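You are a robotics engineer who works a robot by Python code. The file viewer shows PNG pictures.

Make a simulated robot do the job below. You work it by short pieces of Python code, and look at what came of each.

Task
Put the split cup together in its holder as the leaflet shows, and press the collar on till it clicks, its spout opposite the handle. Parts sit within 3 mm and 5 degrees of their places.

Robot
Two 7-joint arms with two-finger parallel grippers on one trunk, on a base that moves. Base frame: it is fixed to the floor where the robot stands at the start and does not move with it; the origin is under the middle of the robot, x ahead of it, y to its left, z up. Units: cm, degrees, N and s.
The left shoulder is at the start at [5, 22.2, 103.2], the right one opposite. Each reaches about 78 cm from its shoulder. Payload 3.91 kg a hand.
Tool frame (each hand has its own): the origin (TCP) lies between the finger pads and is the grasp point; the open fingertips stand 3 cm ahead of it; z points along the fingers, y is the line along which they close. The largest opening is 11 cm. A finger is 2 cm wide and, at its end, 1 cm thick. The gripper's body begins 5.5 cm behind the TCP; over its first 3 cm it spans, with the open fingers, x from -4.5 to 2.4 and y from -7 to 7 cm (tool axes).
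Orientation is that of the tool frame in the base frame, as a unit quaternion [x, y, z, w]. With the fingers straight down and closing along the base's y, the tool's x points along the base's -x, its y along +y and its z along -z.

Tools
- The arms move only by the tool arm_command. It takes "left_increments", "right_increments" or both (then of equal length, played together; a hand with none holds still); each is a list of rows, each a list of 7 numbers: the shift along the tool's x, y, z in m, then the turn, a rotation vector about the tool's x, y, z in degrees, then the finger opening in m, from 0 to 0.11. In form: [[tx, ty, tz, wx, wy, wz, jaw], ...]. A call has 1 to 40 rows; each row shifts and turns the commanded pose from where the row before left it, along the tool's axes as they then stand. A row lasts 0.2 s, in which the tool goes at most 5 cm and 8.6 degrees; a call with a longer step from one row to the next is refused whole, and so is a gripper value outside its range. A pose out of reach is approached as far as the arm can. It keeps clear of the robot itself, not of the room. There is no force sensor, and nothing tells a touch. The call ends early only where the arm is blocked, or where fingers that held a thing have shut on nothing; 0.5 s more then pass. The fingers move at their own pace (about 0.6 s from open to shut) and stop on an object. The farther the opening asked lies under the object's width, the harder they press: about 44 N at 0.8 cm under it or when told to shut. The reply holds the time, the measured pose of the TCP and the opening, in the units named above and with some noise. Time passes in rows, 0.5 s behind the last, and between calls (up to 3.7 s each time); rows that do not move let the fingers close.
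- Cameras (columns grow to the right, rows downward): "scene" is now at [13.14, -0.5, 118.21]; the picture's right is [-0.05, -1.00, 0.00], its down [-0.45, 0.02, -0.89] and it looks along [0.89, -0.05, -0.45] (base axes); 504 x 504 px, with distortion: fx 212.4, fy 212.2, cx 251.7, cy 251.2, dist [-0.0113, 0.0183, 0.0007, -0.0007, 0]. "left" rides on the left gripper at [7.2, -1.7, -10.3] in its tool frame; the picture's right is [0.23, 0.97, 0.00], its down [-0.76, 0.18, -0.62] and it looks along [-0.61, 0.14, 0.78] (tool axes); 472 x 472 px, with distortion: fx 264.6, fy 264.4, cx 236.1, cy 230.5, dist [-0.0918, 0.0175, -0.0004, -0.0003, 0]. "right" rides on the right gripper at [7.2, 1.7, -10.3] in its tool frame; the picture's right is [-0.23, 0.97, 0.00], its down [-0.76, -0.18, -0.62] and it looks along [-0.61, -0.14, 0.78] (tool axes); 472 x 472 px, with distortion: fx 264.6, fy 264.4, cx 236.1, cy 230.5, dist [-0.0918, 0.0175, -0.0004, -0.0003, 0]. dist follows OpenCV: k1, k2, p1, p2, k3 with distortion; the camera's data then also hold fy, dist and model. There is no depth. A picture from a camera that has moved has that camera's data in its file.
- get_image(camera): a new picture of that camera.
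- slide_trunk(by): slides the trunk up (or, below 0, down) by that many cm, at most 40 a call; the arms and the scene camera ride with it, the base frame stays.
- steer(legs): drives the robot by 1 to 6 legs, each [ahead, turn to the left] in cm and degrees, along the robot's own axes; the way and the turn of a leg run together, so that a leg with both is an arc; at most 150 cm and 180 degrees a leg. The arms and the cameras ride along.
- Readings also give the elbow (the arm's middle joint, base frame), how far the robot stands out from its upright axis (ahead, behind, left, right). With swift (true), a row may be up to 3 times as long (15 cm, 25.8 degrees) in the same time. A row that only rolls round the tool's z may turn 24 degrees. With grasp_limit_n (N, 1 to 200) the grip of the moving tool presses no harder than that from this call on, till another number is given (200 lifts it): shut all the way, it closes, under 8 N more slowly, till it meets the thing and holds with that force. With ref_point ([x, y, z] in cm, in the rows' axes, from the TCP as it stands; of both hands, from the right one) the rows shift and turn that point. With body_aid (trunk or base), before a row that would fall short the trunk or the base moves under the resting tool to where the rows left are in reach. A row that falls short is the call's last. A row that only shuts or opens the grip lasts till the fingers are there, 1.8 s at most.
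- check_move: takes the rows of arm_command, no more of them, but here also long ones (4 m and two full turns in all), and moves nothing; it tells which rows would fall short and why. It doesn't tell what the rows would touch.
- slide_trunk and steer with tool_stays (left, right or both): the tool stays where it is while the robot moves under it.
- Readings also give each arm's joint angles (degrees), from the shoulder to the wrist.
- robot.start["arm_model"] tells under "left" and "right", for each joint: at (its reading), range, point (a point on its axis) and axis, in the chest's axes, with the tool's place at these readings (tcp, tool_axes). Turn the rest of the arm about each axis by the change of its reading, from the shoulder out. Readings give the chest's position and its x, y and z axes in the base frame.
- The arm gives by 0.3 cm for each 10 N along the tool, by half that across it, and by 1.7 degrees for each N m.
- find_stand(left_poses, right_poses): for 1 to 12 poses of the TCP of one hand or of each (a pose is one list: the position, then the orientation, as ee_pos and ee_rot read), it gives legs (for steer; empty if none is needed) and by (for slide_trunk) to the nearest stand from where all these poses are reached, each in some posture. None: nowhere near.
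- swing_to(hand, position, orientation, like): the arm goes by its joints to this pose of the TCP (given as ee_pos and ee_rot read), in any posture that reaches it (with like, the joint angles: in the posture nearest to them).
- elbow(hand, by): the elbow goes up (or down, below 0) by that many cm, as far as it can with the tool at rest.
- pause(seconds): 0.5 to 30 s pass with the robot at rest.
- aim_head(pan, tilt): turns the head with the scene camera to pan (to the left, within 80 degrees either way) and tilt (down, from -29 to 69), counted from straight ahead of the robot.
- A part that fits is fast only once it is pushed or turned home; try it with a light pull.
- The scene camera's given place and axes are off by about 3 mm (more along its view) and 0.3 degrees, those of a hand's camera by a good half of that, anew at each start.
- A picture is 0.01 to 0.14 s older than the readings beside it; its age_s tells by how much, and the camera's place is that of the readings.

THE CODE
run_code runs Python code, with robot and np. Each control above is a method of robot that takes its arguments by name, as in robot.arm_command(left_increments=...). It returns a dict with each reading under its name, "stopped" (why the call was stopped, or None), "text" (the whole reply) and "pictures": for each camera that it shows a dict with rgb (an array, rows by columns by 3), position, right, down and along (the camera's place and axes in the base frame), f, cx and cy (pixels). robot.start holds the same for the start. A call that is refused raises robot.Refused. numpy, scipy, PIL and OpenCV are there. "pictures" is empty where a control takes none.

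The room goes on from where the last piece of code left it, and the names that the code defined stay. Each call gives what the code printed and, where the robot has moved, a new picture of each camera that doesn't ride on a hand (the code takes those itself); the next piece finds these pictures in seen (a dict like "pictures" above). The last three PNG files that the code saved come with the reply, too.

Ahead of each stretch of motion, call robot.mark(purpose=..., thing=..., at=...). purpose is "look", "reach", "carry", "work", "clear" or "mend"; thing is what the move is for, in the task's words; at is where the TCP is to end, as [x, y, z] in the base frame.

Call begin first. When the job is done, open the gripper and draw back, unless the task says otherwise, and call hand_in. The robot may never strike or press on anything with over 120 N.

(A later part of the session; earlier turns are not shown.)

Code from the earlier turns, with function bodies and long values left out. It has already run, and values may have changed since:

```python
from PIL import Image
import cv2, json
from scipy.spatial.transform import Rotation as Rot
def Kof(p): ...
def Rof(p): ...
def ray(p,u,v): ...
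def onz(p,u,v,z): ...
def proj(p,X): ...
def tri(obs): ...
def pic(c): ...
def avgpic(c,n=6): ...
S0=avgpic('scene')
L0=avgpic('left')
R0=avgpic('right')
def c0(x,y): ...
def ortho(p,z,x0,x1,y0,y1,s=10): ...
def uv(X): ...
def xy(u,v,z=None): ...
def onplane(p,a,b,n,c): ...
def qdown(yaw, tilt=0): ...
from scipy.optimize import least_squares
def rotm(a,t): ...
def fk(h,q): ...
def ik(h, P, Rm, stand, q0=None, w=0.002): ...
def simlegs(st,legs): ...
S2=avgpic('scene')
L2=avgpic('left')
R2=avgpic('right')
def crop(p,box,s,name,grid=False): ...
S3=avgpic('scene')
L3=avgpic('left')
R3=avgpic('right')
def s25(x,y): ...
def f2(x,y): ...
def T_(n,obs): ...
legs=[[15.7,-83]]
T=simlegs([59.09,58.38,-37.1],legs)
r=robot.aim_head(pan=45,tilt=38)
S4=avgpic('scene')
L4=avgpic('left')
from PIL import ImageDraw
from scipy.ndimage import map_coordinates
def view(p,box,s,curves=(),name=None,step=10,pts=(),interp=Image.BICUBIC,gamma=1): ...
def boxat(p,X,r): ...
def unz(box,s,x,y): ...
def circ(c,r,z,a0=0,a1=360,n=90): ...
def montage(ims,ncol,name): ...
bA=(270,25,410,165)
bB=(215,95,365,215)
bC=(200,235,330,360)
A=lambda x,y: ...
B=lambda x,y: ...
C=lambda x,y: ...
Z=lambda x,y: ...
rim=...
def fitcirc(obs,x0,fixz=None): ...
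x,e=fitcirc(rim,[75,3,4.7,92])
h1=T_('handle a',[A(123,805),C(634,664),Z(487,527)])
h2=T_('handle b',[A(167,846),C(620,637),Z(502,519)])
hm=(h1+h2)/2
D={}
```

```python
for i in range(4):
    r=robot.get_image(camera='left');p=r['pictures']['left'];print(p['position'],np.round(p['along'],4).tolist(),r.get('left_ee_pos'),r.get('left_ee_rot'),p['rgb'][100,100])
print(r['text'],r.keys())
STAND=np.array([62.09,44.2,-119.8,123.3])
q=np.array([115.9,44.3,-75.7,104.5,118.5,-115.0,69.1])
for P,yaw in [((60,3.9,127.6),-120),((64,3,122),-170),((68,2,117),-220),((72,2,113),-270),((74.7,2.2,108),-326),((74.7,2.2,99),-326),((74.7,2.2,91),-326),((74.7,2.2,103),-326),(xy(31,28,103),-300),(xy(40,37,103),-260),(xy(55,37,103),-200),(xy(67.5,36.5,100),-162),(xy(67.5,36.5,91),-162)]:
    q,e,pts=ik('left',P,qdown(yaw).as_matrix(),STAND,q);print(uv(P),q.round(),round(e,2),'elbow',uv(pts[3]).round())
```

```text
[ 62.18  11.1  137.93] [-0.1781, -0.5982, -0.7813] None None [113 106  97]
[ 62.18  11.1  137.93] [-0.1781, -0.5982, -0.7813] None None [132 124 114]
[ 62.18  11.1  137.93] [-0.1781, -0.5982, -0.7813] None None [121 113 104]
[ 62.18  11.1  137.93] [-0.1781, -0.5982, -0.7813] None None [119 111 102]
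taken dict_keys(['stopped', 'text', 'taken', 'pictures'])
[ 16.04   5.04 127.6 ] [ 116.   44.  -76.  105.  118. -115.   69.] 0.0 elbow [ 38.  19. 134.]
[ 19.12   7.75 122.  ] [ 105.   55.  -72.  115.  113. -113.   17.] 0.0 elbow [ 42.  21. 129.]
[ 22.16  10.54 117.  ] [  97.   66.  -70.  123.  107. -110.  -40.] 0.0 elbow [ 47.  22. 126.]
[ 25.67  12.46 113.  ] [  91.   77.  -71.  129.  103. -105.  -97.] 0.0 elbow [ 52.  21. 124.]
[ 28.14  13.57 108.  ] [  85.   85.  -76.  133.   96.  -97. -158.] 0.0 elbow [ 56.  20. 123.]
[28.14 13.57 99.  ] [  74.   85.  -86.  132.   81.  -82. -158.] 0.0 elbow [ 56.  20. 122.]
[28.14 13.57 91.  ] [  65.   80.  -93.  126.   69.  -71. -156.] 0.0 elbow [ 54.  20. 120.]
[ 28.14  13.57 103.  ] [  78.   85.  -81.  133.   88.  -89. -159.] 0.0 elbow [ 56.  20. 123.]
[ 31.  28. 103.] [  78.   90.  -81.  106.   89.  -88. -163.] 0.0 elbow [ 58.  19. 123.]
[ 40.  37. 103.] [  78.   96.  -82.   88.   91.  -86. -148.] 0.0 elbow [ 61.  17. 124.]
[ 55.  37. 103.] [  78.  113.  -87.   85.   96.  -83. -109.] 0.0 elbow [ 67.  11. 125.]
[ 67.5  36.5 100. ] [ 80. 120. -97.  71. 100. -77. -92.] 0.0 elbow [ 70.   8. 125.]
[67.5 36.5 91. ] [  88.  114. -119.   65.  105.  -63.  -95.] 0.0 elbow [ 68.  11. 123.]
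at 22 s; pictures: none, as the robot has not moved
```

```python
LAST={'left_ee_pos':[60.05,3.92,127.65],'left_ee_rot':[0.865,0.501,-0.001,-0.001]}
for p,pos,qq in [(L4,[60.05,3.92,127.65],[0.865,0.501,-0.001,-0.001]),(L0,[35.89,18.21,107.76],[0,1,0,0]),(L2,[98.79,50.97,107.73],[0.318,0.948,0,-0.001]),(L3,[98.71,50.87,127.62],[0.318,0.948,0,-0.001])]:
    Rm=Rot.from_quat(qq).as_matrix();print(np.round(Rm.T@(p['position']-pos),3).tolist(),np.round(Rof(p)@Rm,4).tolist())
CT=np.array([7.2,-1.7,-10.3]);CR=Rot.from_matrix(np.array([[0.2266,0.974,0],[-0.7617,0.1772,-0.6232],[-0.607,0.1412,0.782]])).as_matrix()
def campose(P,Rm,base=None,ct=None,cr=None):
    p=dict(L4 if base is None else base);ct=CT if ct is None else ct;cr=CR if cr is None else cr
    p['position']=np.array(P)+Rm@ct;A_=cr@Rm.T;p['right'],p['down'],p['along']=A_;return p
ims=[]
H0=xy(67.5,36.5)
leaf=np.array([xy(42.3,3.9,82),xy(84.3,5.7,82),xy(83.4,20.1,108.3),xy(41.6,18.4,108.3),xy(42.3,3.9,82)])
for P,yaw in [((72,0,115),-280),((74,0,113),-305),((74.7,2.2,110),-326),((74.7,2.2,103),-326),((76,-3,115),-326),((76,-3,115),-290)]:
    p=campose(P,qdown(yaw).as_matrix())
    ims.append(view(p,(0,0,472,330),1,[circ(H0,7.7,84),(circ([74.7,2.2],4.9,92),1),(np.linspace(leaf[2],leaf[3],30),2),(np.linspace(leaf[0],leaf[3],30),2)],step=0))
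montage(ims,3,'a.png')
```

```text
[7.28, -1.753, -10.281] [[0.2288, 0.9735, -0.0034], [-0.7612, 0.1767, -0.6241], [-0.6069, 0.1453, 0.7813]]
[7.07, -1.64, -10.25] [[0.2262, 0.9741, 0.0008], [-0.7617, 0.1773, -0.6231], [-0.6072, 0.1403, 0.7821]]
[7.277, -1.682, -10.115] [[0.2267, 0.974, -0.0007], [-0.7601, 0.1764, -0.6256], [-0.6092, 0.1423, 0.7802]]
[7.316, -1.598, -10.345] [[0.2249, 0.9744, -0.0007], [-0.7603, 0.1751, -0.6256], [-0.6094, 0.1412, 0.7802]]
at 22 s; pictures: a.png
```

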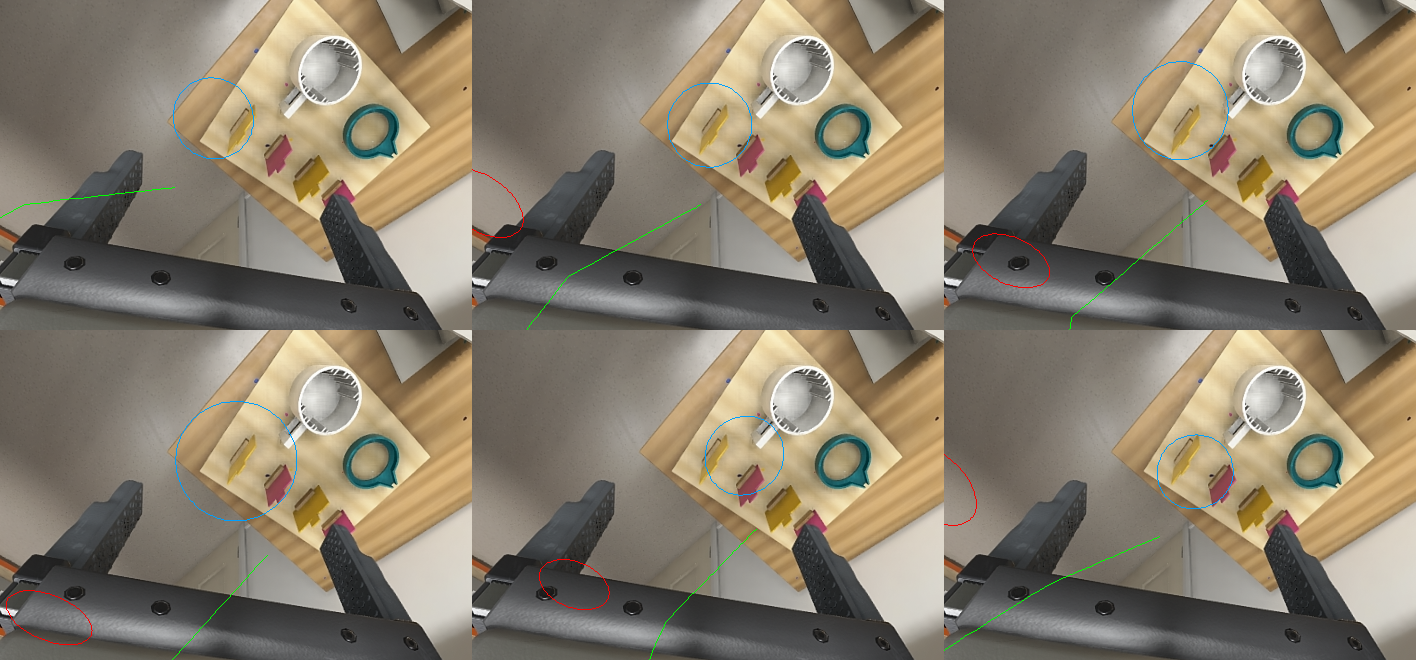

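```python
ims=[]
for P,yaw in [((75,0,120),-305),((76,-2,118),-305),((77,-2,118),-310),((76,-3,116),-305),((78,-3,118),-300),((75,0,117),-310)]:
    p=campose(P,qdown(yaw).as_matrix())
    ims.append(view(p,(0,0,472,330),1,[circ(H0,7.7,84),(circ([74.7,2.2],4.9,92),1),(np.linspace(leaf[2],leaf[3],30),2),(np.linspace(leaf[0],leaf[3],30),2)],step=0))
montage(ims,3,'a.png')
```

```text
at 22 s; pictures: a.png
```

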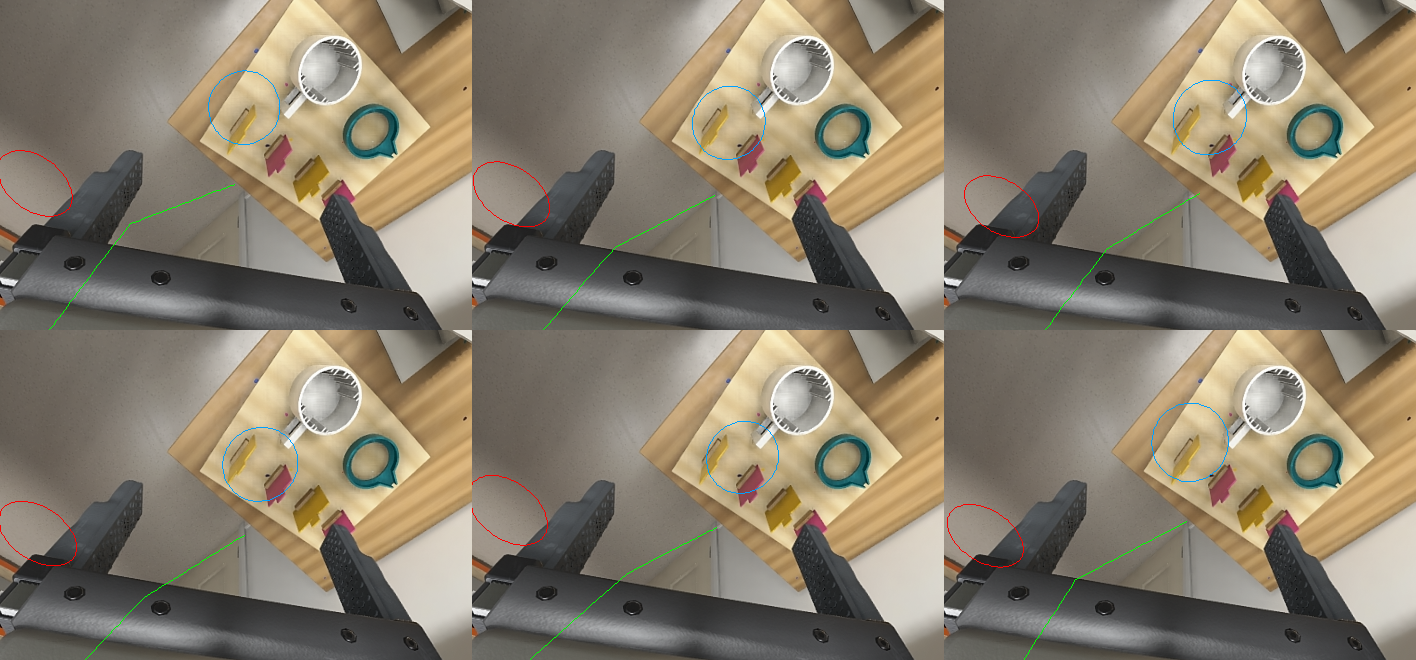

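```python
from scipy.spatial.transform import Slerp
from scipy.interpolate import PchipInterpolator
CMD={'P':np.array([60.03,3.95,127.65]),'R':qdown(-119.8),'yaw':-119.8,'jaw':11.0}
LOG=[]
def mkrows(poses,jaws):
    P,R=CMD['P'].copy(),CMD['R'];rows=[]
    for (P1,R1),j in zip(poses,jaws):
        t=R.inv().apply(P1-P)/100;w=(R.inv()*R1).as_rotvec(degrees=True)
        rows.append([float(a) for a in (*t,*w,j/100)]);P,R=P1,R1
    return rows
def plan(wps,jaw=None,v=4.0,w=8.0,R1=None):
    # wps: list of (pos,yaw); smooth path from the commanded pose; v cm per row, w deg per row
    K=np.array([np.r_[CMD['P'],CMD['yaw']]]+[np.r_[p,y] for p,y in wps],float)
    d=np.diff(K,axis=0);seg=np.maximum(np.maximum(np.linalg.norm(d[:,:3],axis=1)/v,abs(d[:,3])/w),1e-4)
    s=np.r_[0,np.cumsum(seg)];f=PchipInterpolator(s,K);F=f(np.linspace(0,s[-1],600))
    d=np.diff(F,axis=0);c=np.r_[0,np.cumsum(np.maximum(np.maximum(np.linalg.norm(d[:,:3],axis=1)/v,abs(d[:,3])/w),1e-9))]
    n=1
    while True:
        wt=np.ones(n)
        if n>=3: wt[0]=wt[-1]=.5
        if wt.sum()>=c[-1]: break
        n+=1
    t=np.cumsum(wt)/wt.sum();G=np.array([np.interp(t*c[-1],c,F[:,i]) for i in range(4)]).T
    e0=(qdown(CMD['yaw']).inv()*CMD['R']).as_rotvec();e1=e0 if R1 is None else (qdown(K[-1,3]).inv()*R1).as_rotvec()
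    poses=[(g[:3],qdown(g[3])*Rot.from_rotvec(e0+(e1-e0)*tt)) for g,tt in zip(G,t)]
    j=CMD['jaw'] if jaw is None else jaw
    return poses,[j]*n,K[-1,3]
def state(r):
    global LAST
    LAST=r;P=np.array(r['left_ee_pos']);R=Rot.from_quat(r['left_ee_rot'])
    print('t',r['time_s'],'stop',r['stopped'],'P',P,'err',P-CMD['P'],'rerr',(CMD['R'].inv()*R).as_rotvec(degrees=True),'gap',r['left_finger_gap'],'\n   q',r['left_joint angles'],'elbow',uv(r['left_elbow']),'chest',r['chest position'])
def go(wps,jaw=None,v=4.0,w=8.0,R1=None,check=True,**kw):
    poses,jaws,yaw=plan(wps,jaw,v,w,R1);rows=mkrows(poses,jaws)
    if check:
        t=robot.check_move(left_increments=rows)['text']
        if 'every row is in reach' not in t: raise RuntimeError(t)
    r=robot.arm_command(left_increments=rows,**kw)
    CMD.update(P=poses[-1][0].copy(),R=poses[-1][1],yaw=yaw,jaw=jaws[-1]);state(r)
    if r['stopped']: print(r['text']);raise RuntimeError('stopped')
    return r
def grip(j,**kw):
    r=robot.arm_command(left_increments=[[0,0,0,0,0,0,j/100]],**kw);CMD['jaw']=j;state(r);return r
def snap(name,n=8):
    p=avgpic('left',n);p['name']=name;p['cmdP']=CMD['P'].copy();p['cmdR']=CMD['R'];p['rd']={k:v for k,v in LAST.items() if k not in('pictures','text')};LOG.append(p);return p
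def full(p,name=None,s=2): return view(p,(0,0,472,330),s,name=name,step=50)
L4.update(name='L4',cmdP=CMD['P'].copy(),cmdR=CMD['R'],rd={'left_ee_pos':[60.05,3.92,127.65],'left_ee_rot':[0.865,0.501,-0.001,-0.001],'left_joint angles':[115.9,44.3,-75.7,104.5,118.5,-115.0,69.1],'chest position':[62.07,44.05,123.37]});LOG.append(L4)
robot.mark(purpose='reach',thing='the cup',at=[74.7,2.2,91.0])
go([((65,2.6,125),-180)]);L5=snap('L5')
go([((70,1.3,122.5),-240)]);L6=snap('L6')
full(L5,'a.png',2.5);full(L6,'b.png',2.5)
```

```text
t 24.6 stop None P [ 65.17   2.52 125.  ] err [ 0.17 -0.08  0.  ] rerr [ 0.11 -0.11 -0.23] gap 11.01 
   q [122.5, 56.4, -87.0, 111.7, 119.3, -110.0, 1.1] elbow [ 44.22  20.43 133.3 ] chest [62.08, 44.05, 123.39]
t 26.9 stop None P [ 69.97   1.2  122.48] err [-0.03 -0.1  -0.02] rerr [0.16 0.04 0.16] gap 11.01 
   q [115.1, 66.5, -80.8, 116.2, 114.9, -113.8, -64.6] elbow [ 48.    21.02 129.36] chest [61.97, 44.25, 123.12]
at 27 s; pictures: scene, a.png, b.png
```

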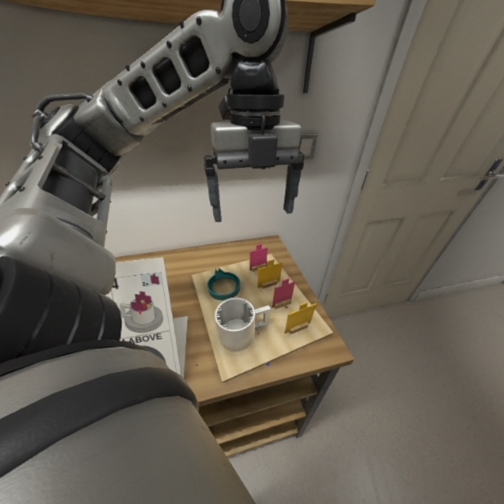

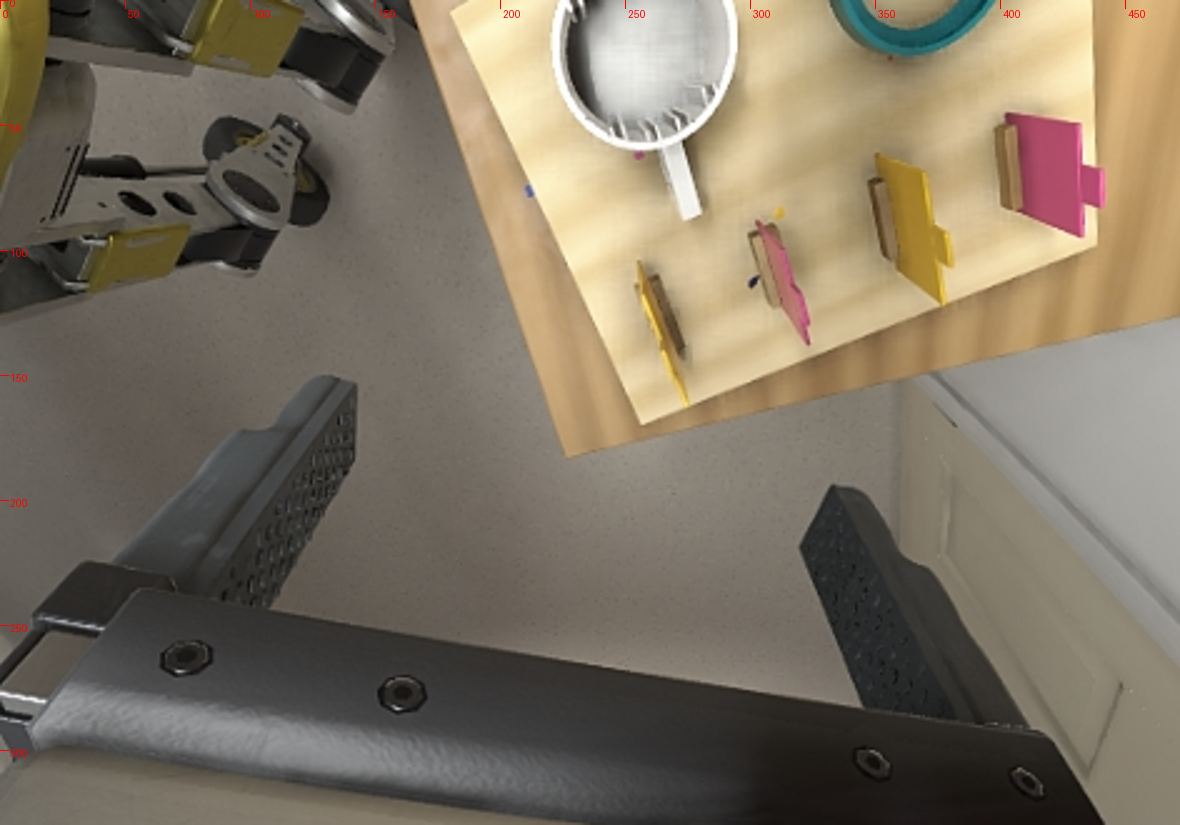

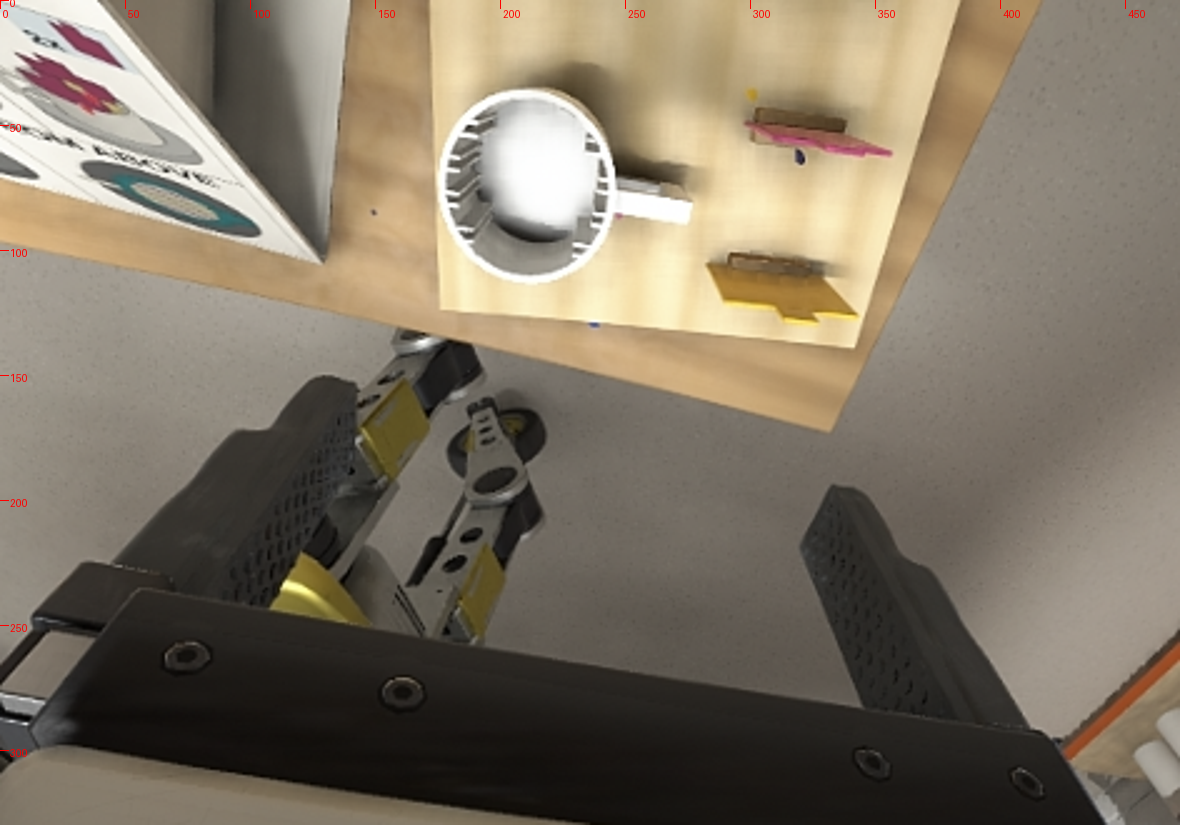

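```python
go([((75,0,120),-305)]);L7=snap('L7')
full(L7,'a.png',2.5);view(L7,(0,135,100,235),12,name='b.png')
```

```text
t 29.3 stop None P [ 75.04  -0.07 120.07] err [ 0.04 -0.07  0.07] rerr [-0.2  -0.11 -0.03] gap 11.01 
   q [108.4, 77.2, -76.9, 119.0, 110.2, -114.6, -138.5] elbow [ 52.8   20.64 126.2 ] chest [62.06, 44.18, 123.32]
at 29 s; pictures: scene, a.png, b.png
```

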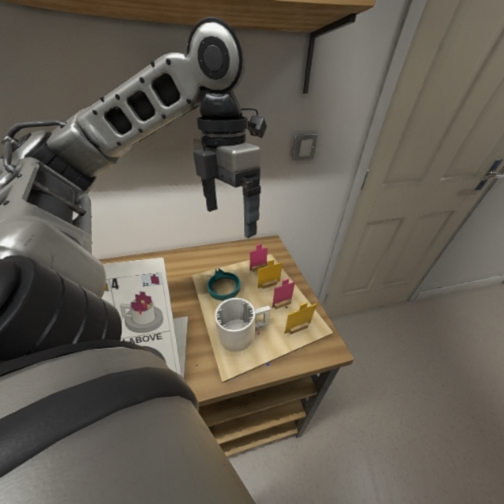

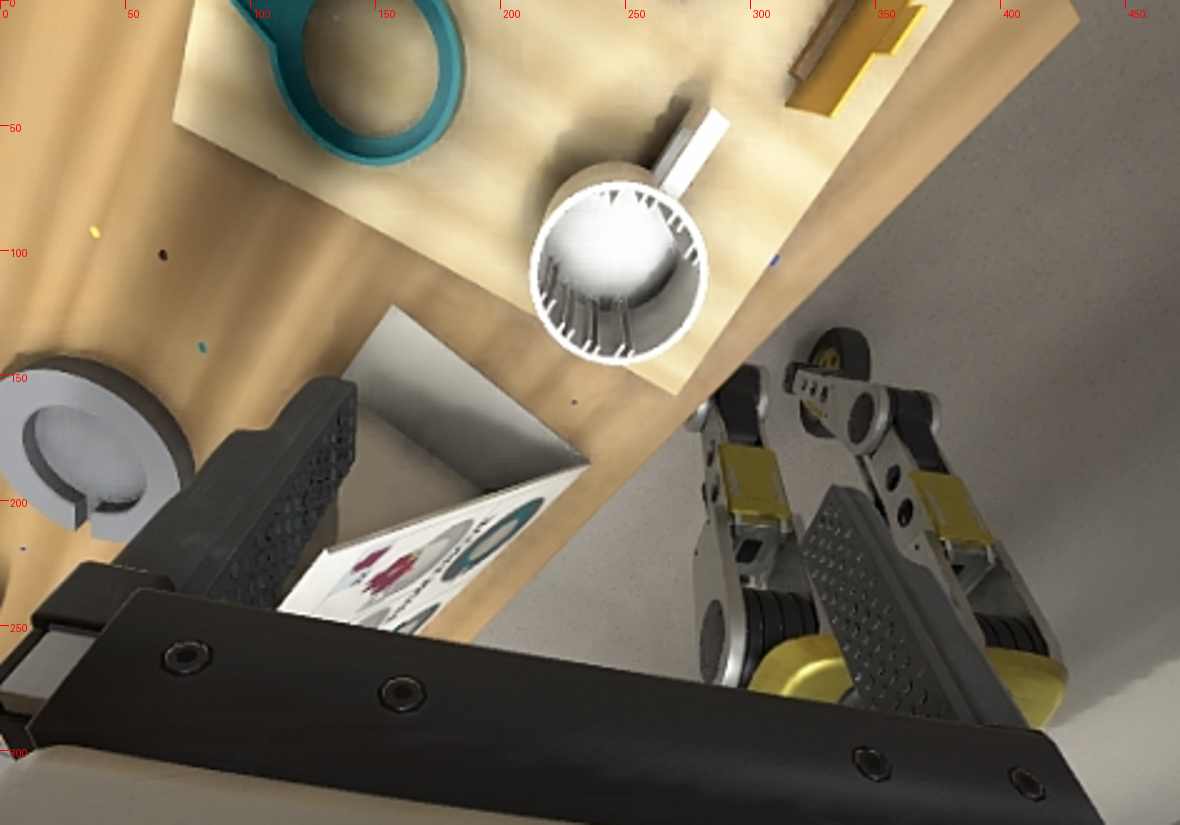

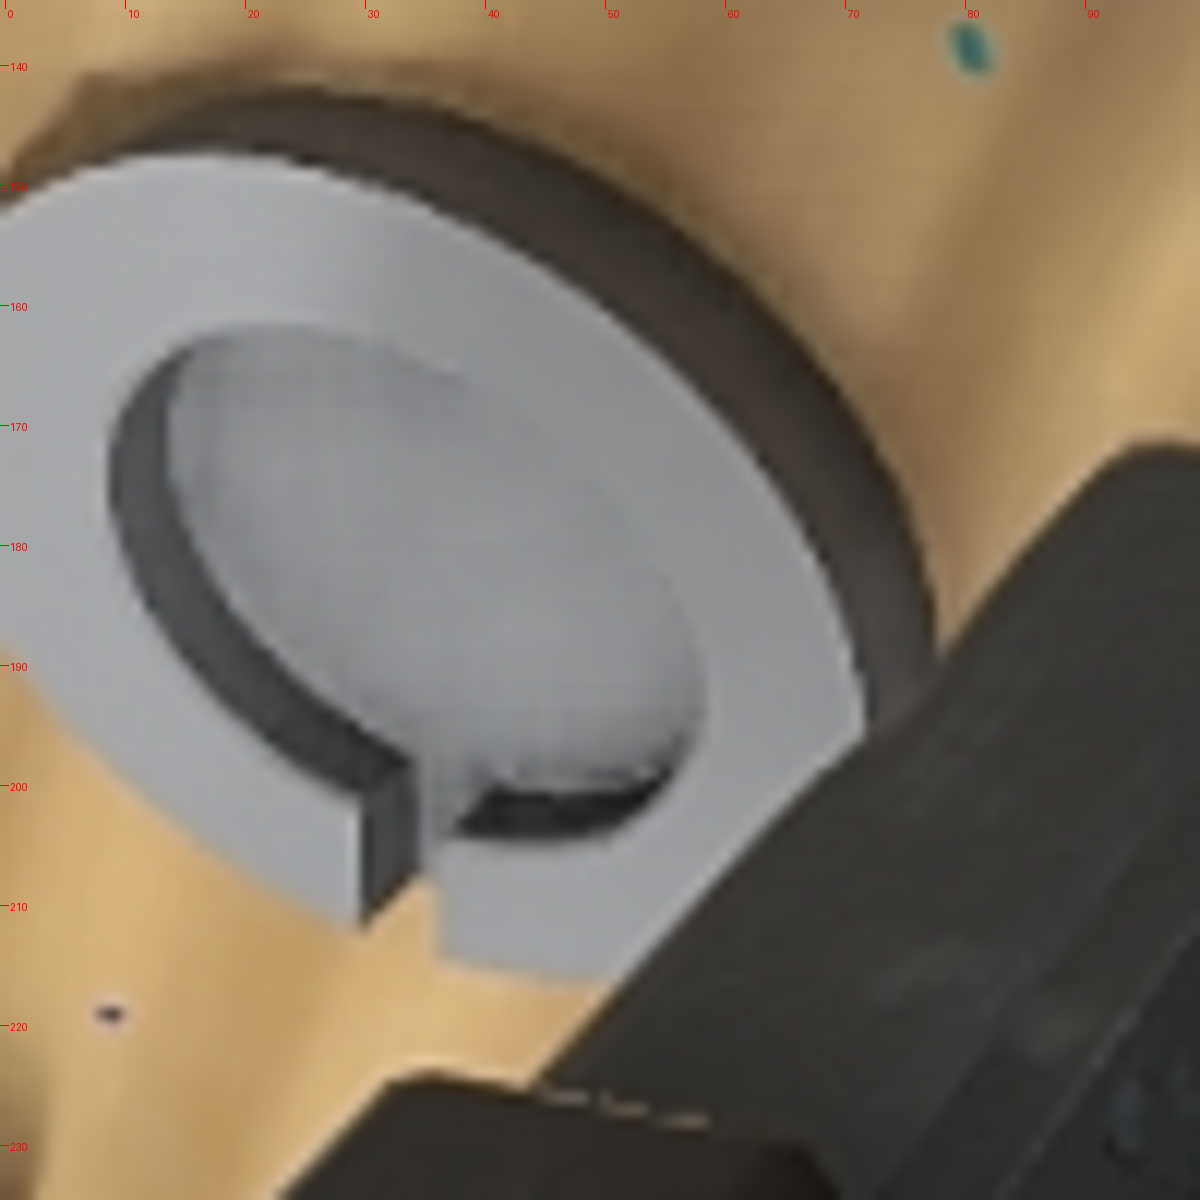

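```python
def dot(p,u,v,r=5):
    for it in range(3):
        x0,y0=int(round(u)),int(round(v));a=p['rgb'][y0-r:y0+r+1,x0-r:x0+r+1].astype(float)
        bg=np.median(np.r_[a[0],a[-1],a[:,0],a[:,-1]],0);d=np.linalg.norm(a-bg,axis=2)
        Y,X=np.mgrid[-r:r+1,-r:r+1];d=d*(np.hypot(X,Y)<=r-.5);w=np.clip(d-.4*d.max(),0,None)
        u,v=x0+(w*X).sum()/w.sum(),y0+(w*Y).sum()/w.sum()
    return u,v
def edgepts(p,q,nrm,r=2.5,pol=0,ch=None,thr=6,avg=0):
    # strongest edge along normals; returns points and strength
    a=p['rgb'].astype(float);t=np.arange(-r,r+.01,.125);out=[];st=[]
    for c,n in zip(q,nrm):
        if not(2<c[0]<a.shape[1]-3 and 2<c[1]<a.shape[0]-3): out.append([np.nan]*2);st.append(0);continue
        tg=np.array([-n[1],n[0]])
        def S(tt): return np.mean([np.array([map_coordinates(a[...,k],[c[1]+tt*n[1]+o*tg[1],c[0]+tt*n[0]+o*tg[0]],order=1,mode='nearest') for k in range(3)]).T for o in np.arange(-avg,avg+.1,1)],0)
        g=S(t+.75)-S(t-.75)
        g=np.linalg.norm(g,axis=1)/1.73 if pol==0 else pol*(g@(np.ones(3)/3 if ch is None else np.array(ch)))
        i=g.argmax()
        if i in(0,len(t)-1) or g[i]<thr: out.append([np.nan]*2);st.append(0);continue
        lo=i;hi=i
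        while lo>0 and g[lo-1]>.7*g[i]: lo-=1
        while hi<len(t)-1 and g[hi+1]>.7*g[i]: hi+=1
        w=g[lo:hi+1]-.7*g[i];out.append(c+n*(w@t[lo:hi+1])/w.sum());st.append(g[i])
    return np.array(out),np.array(st)
def lfit(p,a,b,r=2.5,m=(.15,.95),**kw):
    a=np.array(a,float);b=np.array(b,float);d=(b-a)/np.linalg.norm(b-a);n=np.array([-d[1],d[0]])
    q=a+np.linspace(m[0],m[1],max(5,int(np.linalg.norm(b-a))))[:,None]*(b-a);e,s=edgepts(p,q,[n]*len(q),r,**kw);e=e[s>0]
    vx,vy,x,y=cv2.fitLine(e.astype(np.float32),cv2.DIST_HUBER,0.3,.001,.001).ravel();return np.array([vy,-vx,vx*y-vy*x],float)
def corner(p,c,a,b,L=16):
    c=np.array(c);u=lambda a:c+(np.array(a)-c)*min(1,L/np.linalg.norm(np.array(a)-c))
    x=np.cross(lfit(p,c,u(a)),lfit(p,c,u(b)));return tuple(x[:2]/x[2])
OBS=[]
def od(p,n,q,r=5): OBS.append((p['name'],n,*dot(p,*q,r)))
def oc(p,n,f,c,a,b,L=16): OBS.append((p['name'],n,*corner(p,f(*c),f(*a),f(*b),L)))
od(L4,'dnavy',f2(408,652),4);od(L4,'dpink',f2(370,775));od(L4,'dbrown',f2(13,766));od(L4,'dyel',f2(361,665),3)
od(L5,'dnavy',s25(753,282),3);od(L5,'dpink',s25(639,155),3);od(L5,'dyel',s25(779,213),4)
od(L6,'dnavy',s25(800,157),4);od(L6,'dyel',s25(752,94),4);od(L6,'dpurp',s25(374,212))
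od(L7,'dbrown',s25(163,255));od(L7,'dpurp',s25(574,402));od(L7,'dyel2',s25(95,232));od(L7,'dteal',s25(202,347));od(L7,'dpurp2',s25(23,548))
oc(L4,'matFR',f2,(545,662),(500,735),(480,620));oc(L4,'matBL',f2,(83,689),(130,650),(130,745));oc(L4,'ctr',f2,(608,699),(560,757),(560,657));oc(L4,'foot',f2,(140,838),(100,870),(160,880))
oc(L5,'matFR',s25,(642,425),(600,335),(680,410),14);oc(L5,'matFL',s25,(451,14),(480,78),(473,0),9);oc(L5,'ctr',s25,(567,457),(540,378),(640,440));oc(L5,'matBR',s25,(1097,246),(1040,269),(1096,215),12)
oc(L6,'matFR',s25,(854,348),(800,343),(860,325),10);oc(L6,'matFL',s25,(440,310),(500,315),(438,260));oc(L6,'ctr',s25,(831,432),(760,415),(860,372))
oc(L7,'matFL',s25,(676,395),(640,375),(710,346),14);oc(L7,'matBL',s25,(173,121),(220,146),(183,70));oc(L7,'ctr',s25,(1081,20),(1040,60),(1071,3),7);oc(L7,'foot',s25,(393,304),(365,345),(440,342))
VW={p['name']:p for p in LOG}
def showobs(obs,name):
    ims=[]
    for vn,n,u,v in obs:
        p=[q for q in LOG if q['name']==vn][0];im=view(p,(int(u)-9,int(v)-9,int(u)+11,int(v)+11),8,pts=[(u,v)],step=0);ImageDraw.Draw(im).text((2,2),vn+' '+n,fill=(255,0,0));ims.append(im)
    montage(ims,8,name)
showobs(OBS,'a.png')
for n in sorted(set(o[1] for o in OBS)):
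    ob=[(VW[o[0]],o[2],o[3]) for o in OBS if o[1]==n]
    if len(ob)>1: T_(n,ob)
```

```text
ctr [43.97  0.2  82.31] [ 0.2   0.62 82.31] [ 0.6 -0.1 -0.8  0.3 -0.2  0.2  0.2 -1.5]
dbrown [102.78  -9.13  83.55] [47.36 36.97 83.55] [-0.7  0.2 -0.5  0.5]
dnavy [ 62.6  -10.26  83.79] [11.55 18.73 83.79] [-0.1  0.1 -0.  -0.1 -0.1  0. ]
dpink [68.79  0.46 86.5 ] [22.11 12.27 86.5 ] [-0.   0.1 -0.1 -0.1]
dpurp [80.86 11.1  84.8 ] [37.8   8.71 84.8 ] [-0. -0. -0. -0.]
dyel [ 67.53 -10.32  83.85] [15.84 21.14 83.85] [-0.1  0.2 -0.1 -0.1 -0.1  0. ]
foot [89.88  0.11 83.6 ] [40.47 22.68 83.6 ] [-0.2  0.1 -0.2  0.2]
matBL [ 96.1  -14.89  84.65] [38.74 38.82 84.65] [-0.3  0.1 -0.2  0.2]
matFL [73.75 13.67 84.12] [32.79  3.05 84.12] [ 0.1 -0.7 -0.1  0.4  0.2 -0.4]
matFR [49.2  -5.38 83.53] [ 2.12  8.02 83.53] [-0.1  0.1 -0.  -0.1 -0.1  0. ]
at 29 s; pictures: a.png
```

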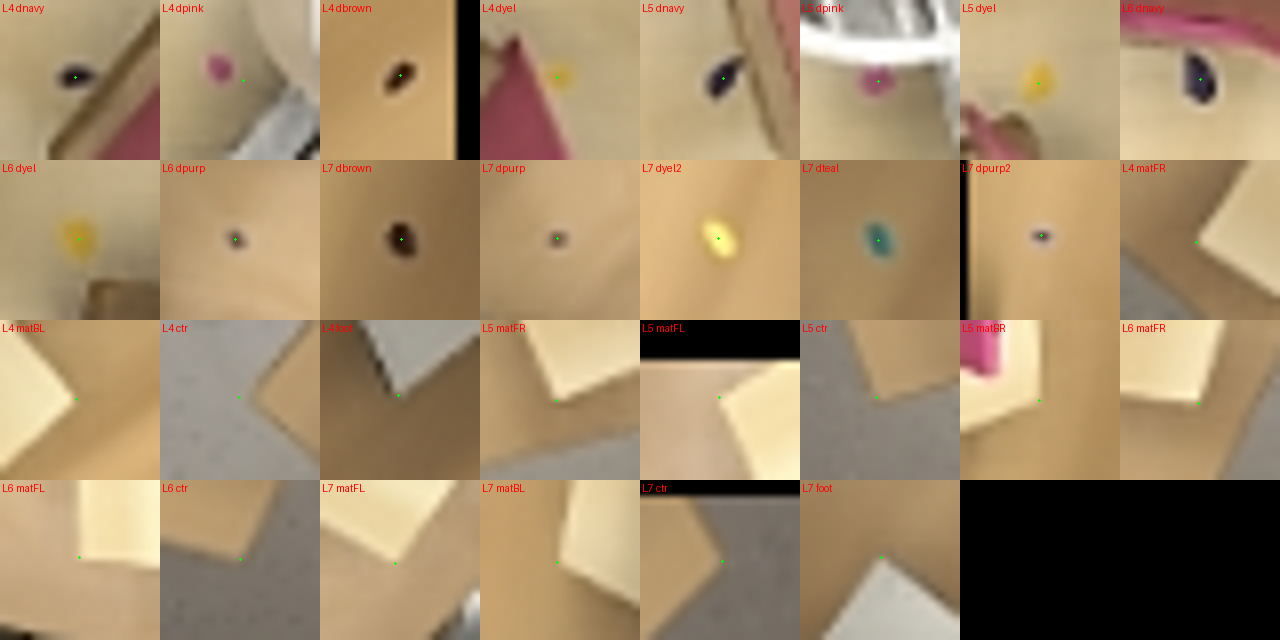

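```python
OBS=[o for o in OBS if not(o[0]=='L4' and o[1] in('dpink','dyel'))]
OBS+=[('L4','dpink',*unz(bA,9,148,536)),('L4','dyel',*unz(bA,9,188,1031))]
OTH={'S0':S0,'S2':S2,'S3':S3,'S4':S4,'R0':R0,'R2':R2,'R3':R3,'L0':L0,'L2':L2,'L3':L3}
for k,p in OTH.items(): p['name']=k
n0=len(OBS)
h2_=lambda x,y:((x+.5)/2-.5,(y+.5)/2-.5)
oc(S4,'matFL',s25,(558,952),(600,933),(548,915));oc(S4,'matFR',s25,(831,830),(790,848),(810,803));oc(S4,'matBL',s25,(479,688),(510,680),(490,725),12);oc(S4,'foot',s25,(470,791),(440,795),(467,830),10)
od(S4,'dnavy',unz(bC,9,777,648),3);od(S4,'dpurp',s25(492,914),4);od(S4,'dpink',unz(bC,9,527,885),3)
od(S0,'dnavy',c0(628,671),3);OBS+=[('S0','matFL',*c0(226,583)),('S0','matFR',*c0(565,853)),('S0','ctr',*c0(442,972))]
oc(S3,'matFL',s25,(907,1014),(950,1026),(901,970));od(S3,'dpurp',s25(845,939),4);oc(S2,'matFL',s25,(976,872),(1020,882),(963,832));od(S2,'dpurp',s25(892,803),4)
oc(R2,'matFL',f2,(578,651),(620,651),(574,610));od(R2,'dpurp',f2(501,566));od(R2,'dnavy',f2(871,496),4);od(R2,'dpink',f2(747,545),4)
oc(R3,'matFL',f2,(543,730),(590,730),(541,690));od(R3,'dpurp',f2(492,666));od(R3,'dnavy',f2(763,609),3);oc(R3,'matFR',f2,(874,727),(830,727),(860,696));oc(R3,'matBL',f2,(527,432),(570,432),(529,470));oc(R3,'foot',f2,(494,534),(476,532),(485,570),8)
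oc(L0,'matFR',h2_,(124,317),(90,335),(150,348));od(L3,'dpurp',f2(891,772))
VW={**OTH,**{p['name']:p for p in LOG}}
def showobs(obs,name):
    ims=[]
    for vn,n,u,v in obs:
        p=VW[vn];im=view(p,(int(u)-9,int(v)-9,int(u)+11,int(v)+11),8,pts=[(u,v)],step=0);ImageDraw.Draw(im).text((2,2),vn+' '+n,fill=(255,0,0));ims.append(im)
    montage(ims,8,name)
showobs(OBS[n0:],'a.png')
def toolprior(p):
    # fused tool pose from command, ee reading and camera reading
    Rc=Rot.from_matrix(Rof(p).T@CR) if 'raw' not in p else Rot.from_matrix(p['raw'][1].T@CR);pc=p['position'] if 'raw' not in p else p['raw'][0]
    Rs=[Rc];w=[1]
    if 'rd' in p: Rs+=[Rot.from_quat(p['rd']['left_ee_rot']),p['cmdR']];w+=[1,p.get('wc',1)]
    R=Rot.concatenate(Rs).mean(w);Ps=[pc-R.apply(CT)]
    if 'rd' in p: Ps+=[p['rd']['left_ee_pos'],p['cmdP']]
    return np.average(Ps,0,w),R
PLANE={'mat':['matFL','matFR','matBL','matBR','dnavy','dpink','dyel'],'tab':['ctr','dbrown','dpurp','dyel2','dteal','dpurp2']}
def BA(OBS,sint=0.3,verbose=True):
    vs=sorted(set(o[0] for o in OBS));ns=sorted(set(o[1] for o in OBS))
    for v in vs:
        p=VW[v]
        if 'raw' not in p: p['raw']=(p['position'].copy(),Rof(p).copy())
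    TP={v:toolprior(VW[v]) for v in vs if v[0]=='L'}
    X0=[]
    for n in ns:
        ob=[(VW[o[0]],o[2],o[3]) for o in OBS if o[1]==n];X0.append(tri(ob)[0] if len(ob)>1 and not any(n in a for a in PLANE.values()) else onz(*ob[0],82.5))
    idx={v:[(ns.index(o[1]),o[2],o[3]) for o in OBS if o[0]==v] for v in vs}
    def cams(x):
        out={}
        for i,v in enumerate(vs):
            d=x[23+6*i:29+6*i];k='LRS'.index(v[0]);e=x[6*k:6*k+6];p=dict(VW[v])
            if k==0:
                P,R=TP[v];P=P+d[:3];Rm=(R*Rot.from_rotvec(d[3:],degrees=True)).as_matrix();pos=P+Rm@(CT+e[:3]);A_=CR@Rot.from_rotvec(e[3:],degrees=True).as_matrix().T@Rm.T
                p.update(f=264.6+x[18],fy=264.4+x[18],cx=236.1+x[19],cy=230.5+x[20],tP=P,tR=Rm)
            else:
                A_=Rot.from_matrix(p['raw'][1]).as_matrix();pos=p['raw'][0]+A_.T@(e[:3]+d[:3]);A_=Rot.from_rotvec(e[3:]+d[3:],degrees=True).as_matrix()@A_
            p['position']=pos;p['right'],p['down'],p['along']=A_;out[v]=p
        return out
    nv=23+6*len(vs)
    sig=np.r_[[.12]*3,[.2]*3,[.12]*3,[.2]*3,[.2,.2,.35],[.3]*3,sint*2,sint*2,sint*2,1e3,1e3]
    for v in vs: sig=np.r_[sig,([.045]*3+[.07]*3) if 'rd' in VW[v] else ([.08]*3+[.12]*3)]
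    def f(x):
        cs=cams(x);X=x[nv:].reshape(-1,3);r=[]
        for v in vs:
            a=np.array(idx[v]);r.append(((proj(cs[v],X[a[:,0].astype(int)])-a[:,1:])/(.25 if v[0]=='L' else .4)).ravel())
        r.append(x[:nv]/sig)
        for j,k in enumerate(['mat','tab']): r.append([(X[ns.index(n),2]-82-x[21+j])/.03 for n in PLANE[k] if n in ns])
        return np.concatenate(r)
    s=least_squares(f,np.r_[np.zeros(nv),np.ravel(X0)],loss='soft_l1',f_scale=2.5);x=s.x;sd=np.sqrt(np.diag(np.linalg.pinv(s.jac.T@s.jac)))
    cs=cams(x);X=dict(zip(ns,x[nv:].reshape(-1,3)))
    print('L',x[:6],'sd',sd[:6],'\nR',x[6:12],'\nS',x[12:18],'\nintr',x[18:21],'z',82+x[21:23],sd[21:23],'cost',s.cost)
    if verbose:
        for i,v in enumerate(vs):
            a=np.array(idx[v]);e=proj(cs[v],[X[ns[int(k)]] for k in a[:,0]])-a[:,1:];print(v,x[23+6*i:29+6*i],np.linalg.norm(e,axis=1))
    return x,cs,X
bx,CS,PX=BA(OBS);print(PX)
```

```text
L [ 0.21 -0.07 -0.11  0.21  0.01  0.02] sd [0.11 0.09 0.11 0.09 0.13 0.09] 
R [-0.02 -0.06  0.07 -0.1  -0.06 -0.09] 
S [ 0.34 -0.05  0.4   0.01 -0.15 -0.02] 
intr [-0.47 -0.03 -0.59] z [82.6  81.66] [0.14 0.14] cost 58.15621021015212
L0 [-0.02  0.02 -0.02 -0.04  0.03  0.01] [0.05]
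L3 [-0.    0.01 -0.01 -0.02  0.02  0.01] [0.02]
L4 [ 0.02 -0.02 -0.04 -0.02 -0.01 -0.06] [0.03 0.11 0.12 0.13 1.04 0.1  0.15 0.23]
L5 [-0.01  0.02  0.05  0.04 -0.05 -0.01] [0.13 0.16 0.1  0.12 0.23 0.66 0.  ]
L6 [0.04 0.01 0.02 0.05 0.   0.03] [0.2  0.16 0.22 0.2  0.21 0.28]
L7 [-0.03 -0.01 -0.   -0.02  0.03  0.03] [0.1  0.29 0.   0.   0.   0.15 0.06 0.06 0.07]
R2 [ 0.    0.    0.04  0.   -0.04 -0.  ] [0.38 0.05 0.29 0.7 ]
R3 [-0.01 -0.03 -0.01 -0.04  0.02 -0.03] [0.55 1.23 0.15 0.22 0.27 0.23]
S0 [-0.01  0.04  0.01  0.08  0.07 -0.06] [2.57 0.62 0.53 0.15]
S2 [ 0.02 -0.02 -0.01 -0.02 -0.04  0.03] [0.17 0.09]
S3 [ 0.02 -0.02  0.01 -0.04 -0.03  0.04] [0.16 0.07]
S4 [ 0.02 -0.01  0.02 -0.02 -0.02 -0.01] [0.21 0.45 0.07 0.47 1.88 0.21 0.19]
{'ctr': array([43.54,  0.25, 81.65]), 'dbrown': array([104.13,  -9.56,  81.67]), 'dnavy': array([ 62.44, -10.49,  82.62]), 'dpink': array([68.64,  0.31, 82.62]), 'dpurp': array([81.47, 12.13, 81.68]), 'dpurp2': array([137.03,   5.02,  81.66]), 'dteal': array([106.08,  -3.  ,  81.66]), 'dyel': array([ 67.5 , -10.55,  82.61]), 'dyel2': array([107.63, -12.87,  81.66]), 'foot': array([90.55,  0.08, 82.06]), 'matBL': array([ 97.29, -15.61,  82.6 ]), 'matBR': array([ 72.14, -35.31,  82.6 ]), 'matFL': array([73.9 , 14.28, 82.56]), 'matFR': array([48.76, -5.39, 82.6 ])}
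at 29 s; pictures: a.png
```

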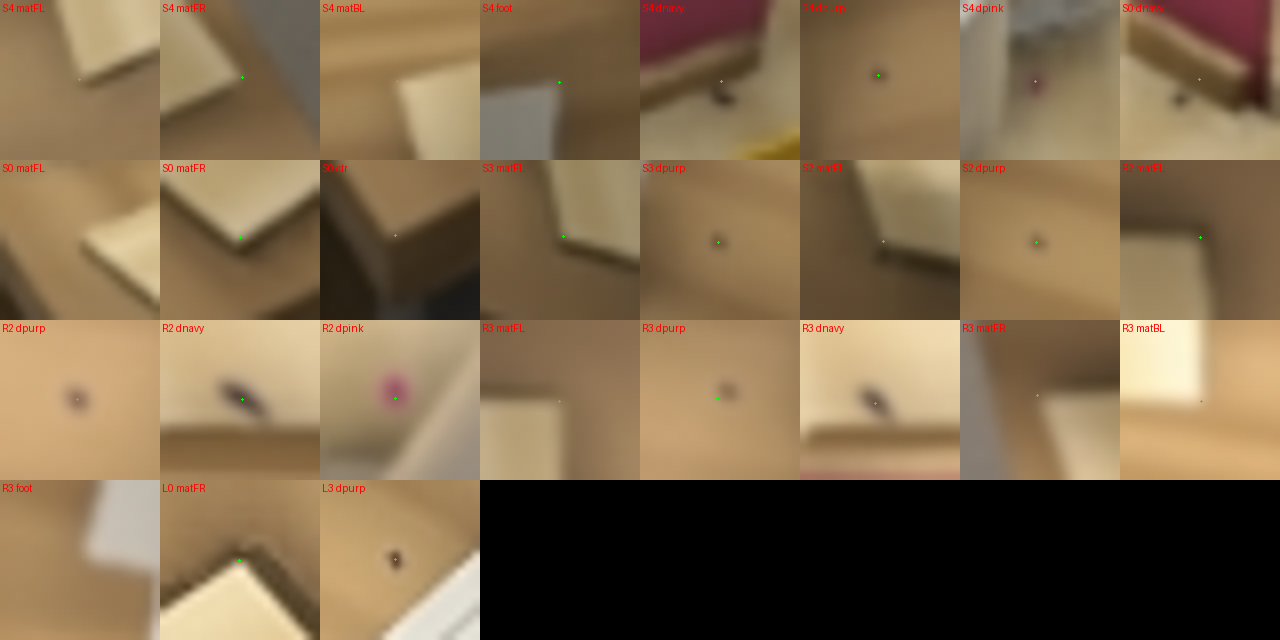

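```python
fix={('S4','dnavy'):unz(bC,9,777,648),('S0','dnavy'):c0(628,671),('R3','dpurp'):f2(492,665.5),('R2','dpink'):f2(747,545),('S4','dpink'):unz(bC,9,527,885)}
OBS=[(o[0],o[1],*fix.get((o[0],o[1]),o[2:])) for o in OBS]
bx,CS,PX=BA(OBS)
def lcam(P,Rm,base):
    e=bx[:6];p=campose(P,Rm,base,CT+e[:3],CR@Rot.from_rotvec(e[3:],degrees=True).as_matrix().T);p.update(f=264.6+bx[18],fy=264.4+bx[18],cx=236.1+bx[19],cy=230.5+bx[20],tP=np.array(P),tR=Rm);return p
def tcam(p): return lcam(np.zeros(3),np.eye(3),p)
def onax(p,u,v,ax,c):
    o,d=ray(p,u,v);return o+d*(c-o[ax])/d[ax]
for q,y in [((357,385),-5.5),((356,460),-5.5),((833,485),5.5),((799,546),5.5)]:
    print(onax(tcam(L5),*s25(*q),1,y),onax(campose(np.zeros(3),np.eye(3),L5),*s25(*q),1,y))
def curve_edges(p,X,r=2.5,**kw):
    q=proj(p,X);t=np.gradient(q,axis=0);t/=np.linalg.norm(t,axis=1)[:,None];n=np.c_[-t[:,1],t[:,0]]
    if np.mean(np.sum((q-q.mean(0))*n,1))<0:n=-n
    e,s=edgepts(p,q,n,r,**kw);return e,s
def rays(p,E):
    n=cv2.undistortPoints(np.array(E,float).reshape(-1,1,2),Kof(p),np.array(p['dist'],float)).reshape(-1,2);return np.c_[n,np.ones(len(n))]@Rof(p)
def onzs(p,E,z):
    d=rays(p,E);return p['position']+d*((z-p['position'][2])/d[:,2])[:,None]
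rim=[(CS[o[0]['name']],o[1],o[2]) for o in rim]
x,e=fitcirc(rim,[75,3,4.7,92]);print(x,e)
for it in range(2):
    E={}
    for v in ['L4','L5','L6','L7']:
        e,s=curve_edges(CS[v],circ(x,x[2],x[3]),2,pol=-1,ch=[0,0,1]);E[v]=e[s>15]
    s=least_squares(lambda x:np.concatenate([np.linalg.norm(onzs(CS[v],E[v],x[3])[:,:2]-x[:2],axis=1)-x[2] for v in E]),x,loss='soft_l1',f_scale=.03);x=s.x;print(x,s.fun.std())
cup1=x
montage([view(CS[v],boxat(CS[v],[x[0],x[1],90],50),4.5,[circ(x,x[2],x[3]),(circ(x,x[2],82.6),1)]) for v in ['L4','L6','L7','S0','S2','S4']],3,'a.png')
bH=(0,135,100,235);Hh=lambda x,y:(CS['L7'],*unz(bH,12,x,y))
xb,e=fitcirc([Hh(*q) for q in [(190,103),(290,88),(500,125),(700,250),(850,410),(935,620)]],[120,1,8,0],81.66);print('holder base',xb,e)
for z in (84,84.5,85):
    xo,e=fitcirc([Hh(*q) for q in [(0,205),(190,150),(400,192),(700,410),(860,680),(0,645),(200,843),(360,930),(590,986)]],[120,1,8,0],z);print(z,'outer',xo,e)
    xi,e=fitcirc([Hh(*q) for q in [(108,470),(190,347),(300,325),(707,700),(670,780),(540,842),(358,797),(200,675)]],[120,1,5,0],z);print(z,'inner',xi,e)
    N=np.array([onz(*Hh(*q),z) for q in [(360,797),(360,933),(437,833),(440,960)]]);m=N.mean(0)[:2]-xi[:2];print('notch dir',np.degrees(np.arctan2(m[1],m[0])),np.linalg.norm(N[0]-N[2]),np.linalg.norm(N[1]-N[3]))
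```

```text
L [ 0.2  -0.08 -0.12  0.21  0.01  0.01] sd [0.11 0.09 0.11 0.09 0.13 0.09] 
R [-0.03 -0.04  0.1  -0.08 -0.05 -0.09] 
S [ 0.22 -0.04  0.25 -0.11 -0.24  0.07] 
intr [-0.5  -0.1  -0.58] z [82.65 81.72] [0.14 0.14] cost 28.345524963324532
L0 [-0.01  0.01 -0.01 -0.02  0.02  0.01] [0.03]
L3 [-0.01  0.01 -0.01 -0.01  0.02  0.02] [0.03]
L4 [ 0.02 -0.01 -0.04 -0.03  0.   -0.06] [0.11 0.11 0.07 0.12 1.1  0.04 0.12 0.22]
L5 [-0.01  0.02  0.04  0.04 -0.05 -0.01] [0.04 0.09 0.1  0.17 0.21 0.63 0.  ]
L6 [ 0.04  0.01  0.02  0.05 -0.    0.03] [0.12 0.15 0.22 0.14 0.16 0.24]
L7 [-0.03 -0.   -0.   -0.03  0.03  0.03] [0.09 0.23 0.   0.   0.   0.14 0.08 0.04 0.06]
R2 [ 0.01  0.01  0.03  0.   -0.05  0.01] [0.38 0.19 0.11 0.32]
R3 [-0.02 -0.03  0.01 -0.03  0.03 -0.05] [0.39 0.24 0.2  0.21 0.09 0.11]
S0 [ 0.    0.02 -0.02  0.03 -0.02 -0.04] [0.36 0.34 0.26 0.23]
S2 [ 0.01 -0.01 -0.   -0.01 -0.02  0.02] [0.17 0.12]
S3 [ 0.   -0.01  0.01 -0.02  0.    0.02] [0.21 0.17]
S4 [ 0.01 -0.    0.03 -0.02 -0.    0.01] [0.27 0.33 0.14 0.34 0.4  0.18 0.23]
[ 0.9  -5.5   3.08] [ 0.49 -5.5   3.7 ]
[-1.01 -5.5   3.14] [-1.49 -5.5   3.77]
[1.02 5.5  2.9 ] [0.94 5.5  2.81]
[-0.88  5.5   3.  ] [-0.93  5.5   2.92]
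[74.42  2.16  4.98 92.12] [-0.07 -0.11 -0.01  0.17 -0.01 -0.09 -0.02  0.02  0.01 -0.02 -0.01  0.04 -0.07  0.16  0.02 -0.01 -0.  ]
[74.39  2.19  4.91 92.29] 0.038228178379378815
[74.39  2.19  4.9  92.29] 0.028089047889885435
holder base [120.54   0.15   8.11   0.  ] [-0.01 -0.01  0.07 -0.05 -0.01  0.01]
84 outer [120.92   0.19   8.13   0.  ] [ 0.03  0.03  0.04 -0.16  0.08  0.02 -0.04 -0.08  0.1 ]
84 inner [120.57   0.23   5.08   0.  ] [ 0.06 -0.04 -0.01  0.07 -0.07  0.01 -0.   -0.01]
notch dir 40.262959629574304 1.4031535008945077 1.4884797295632783
84.5 outer [120.4    0.11   8.05   0.  ] [ 0.03  0.03  0.04 -0.16  0.08  0.02 -0.04 -0.08  0.09]
84.5 inner [120.05   0.15   5.02   0.  ] [ 0.05 -0.04 -0.01  0.07 -0.07  0.01 -0.   -0.01]
notch dir 40.262966029097534 1.3880405782433394 1.4724477850850823
85 outer [119.87   0.03   7.96   0.  ] [ 0.03  0.03  0.04 -0.16  0.08  0.02 -0.04 -0.08  0.09]
85 inner [119.53   0.07   4.97   0.  ] [ 0.05 -0.04 -0.01  0.07 -0.07  0.01 -0.   -0.01]
notch dir 40.26296798609417 1.3729276555921657 1.4564158406068863
at 29 s; pictures: a.png
```

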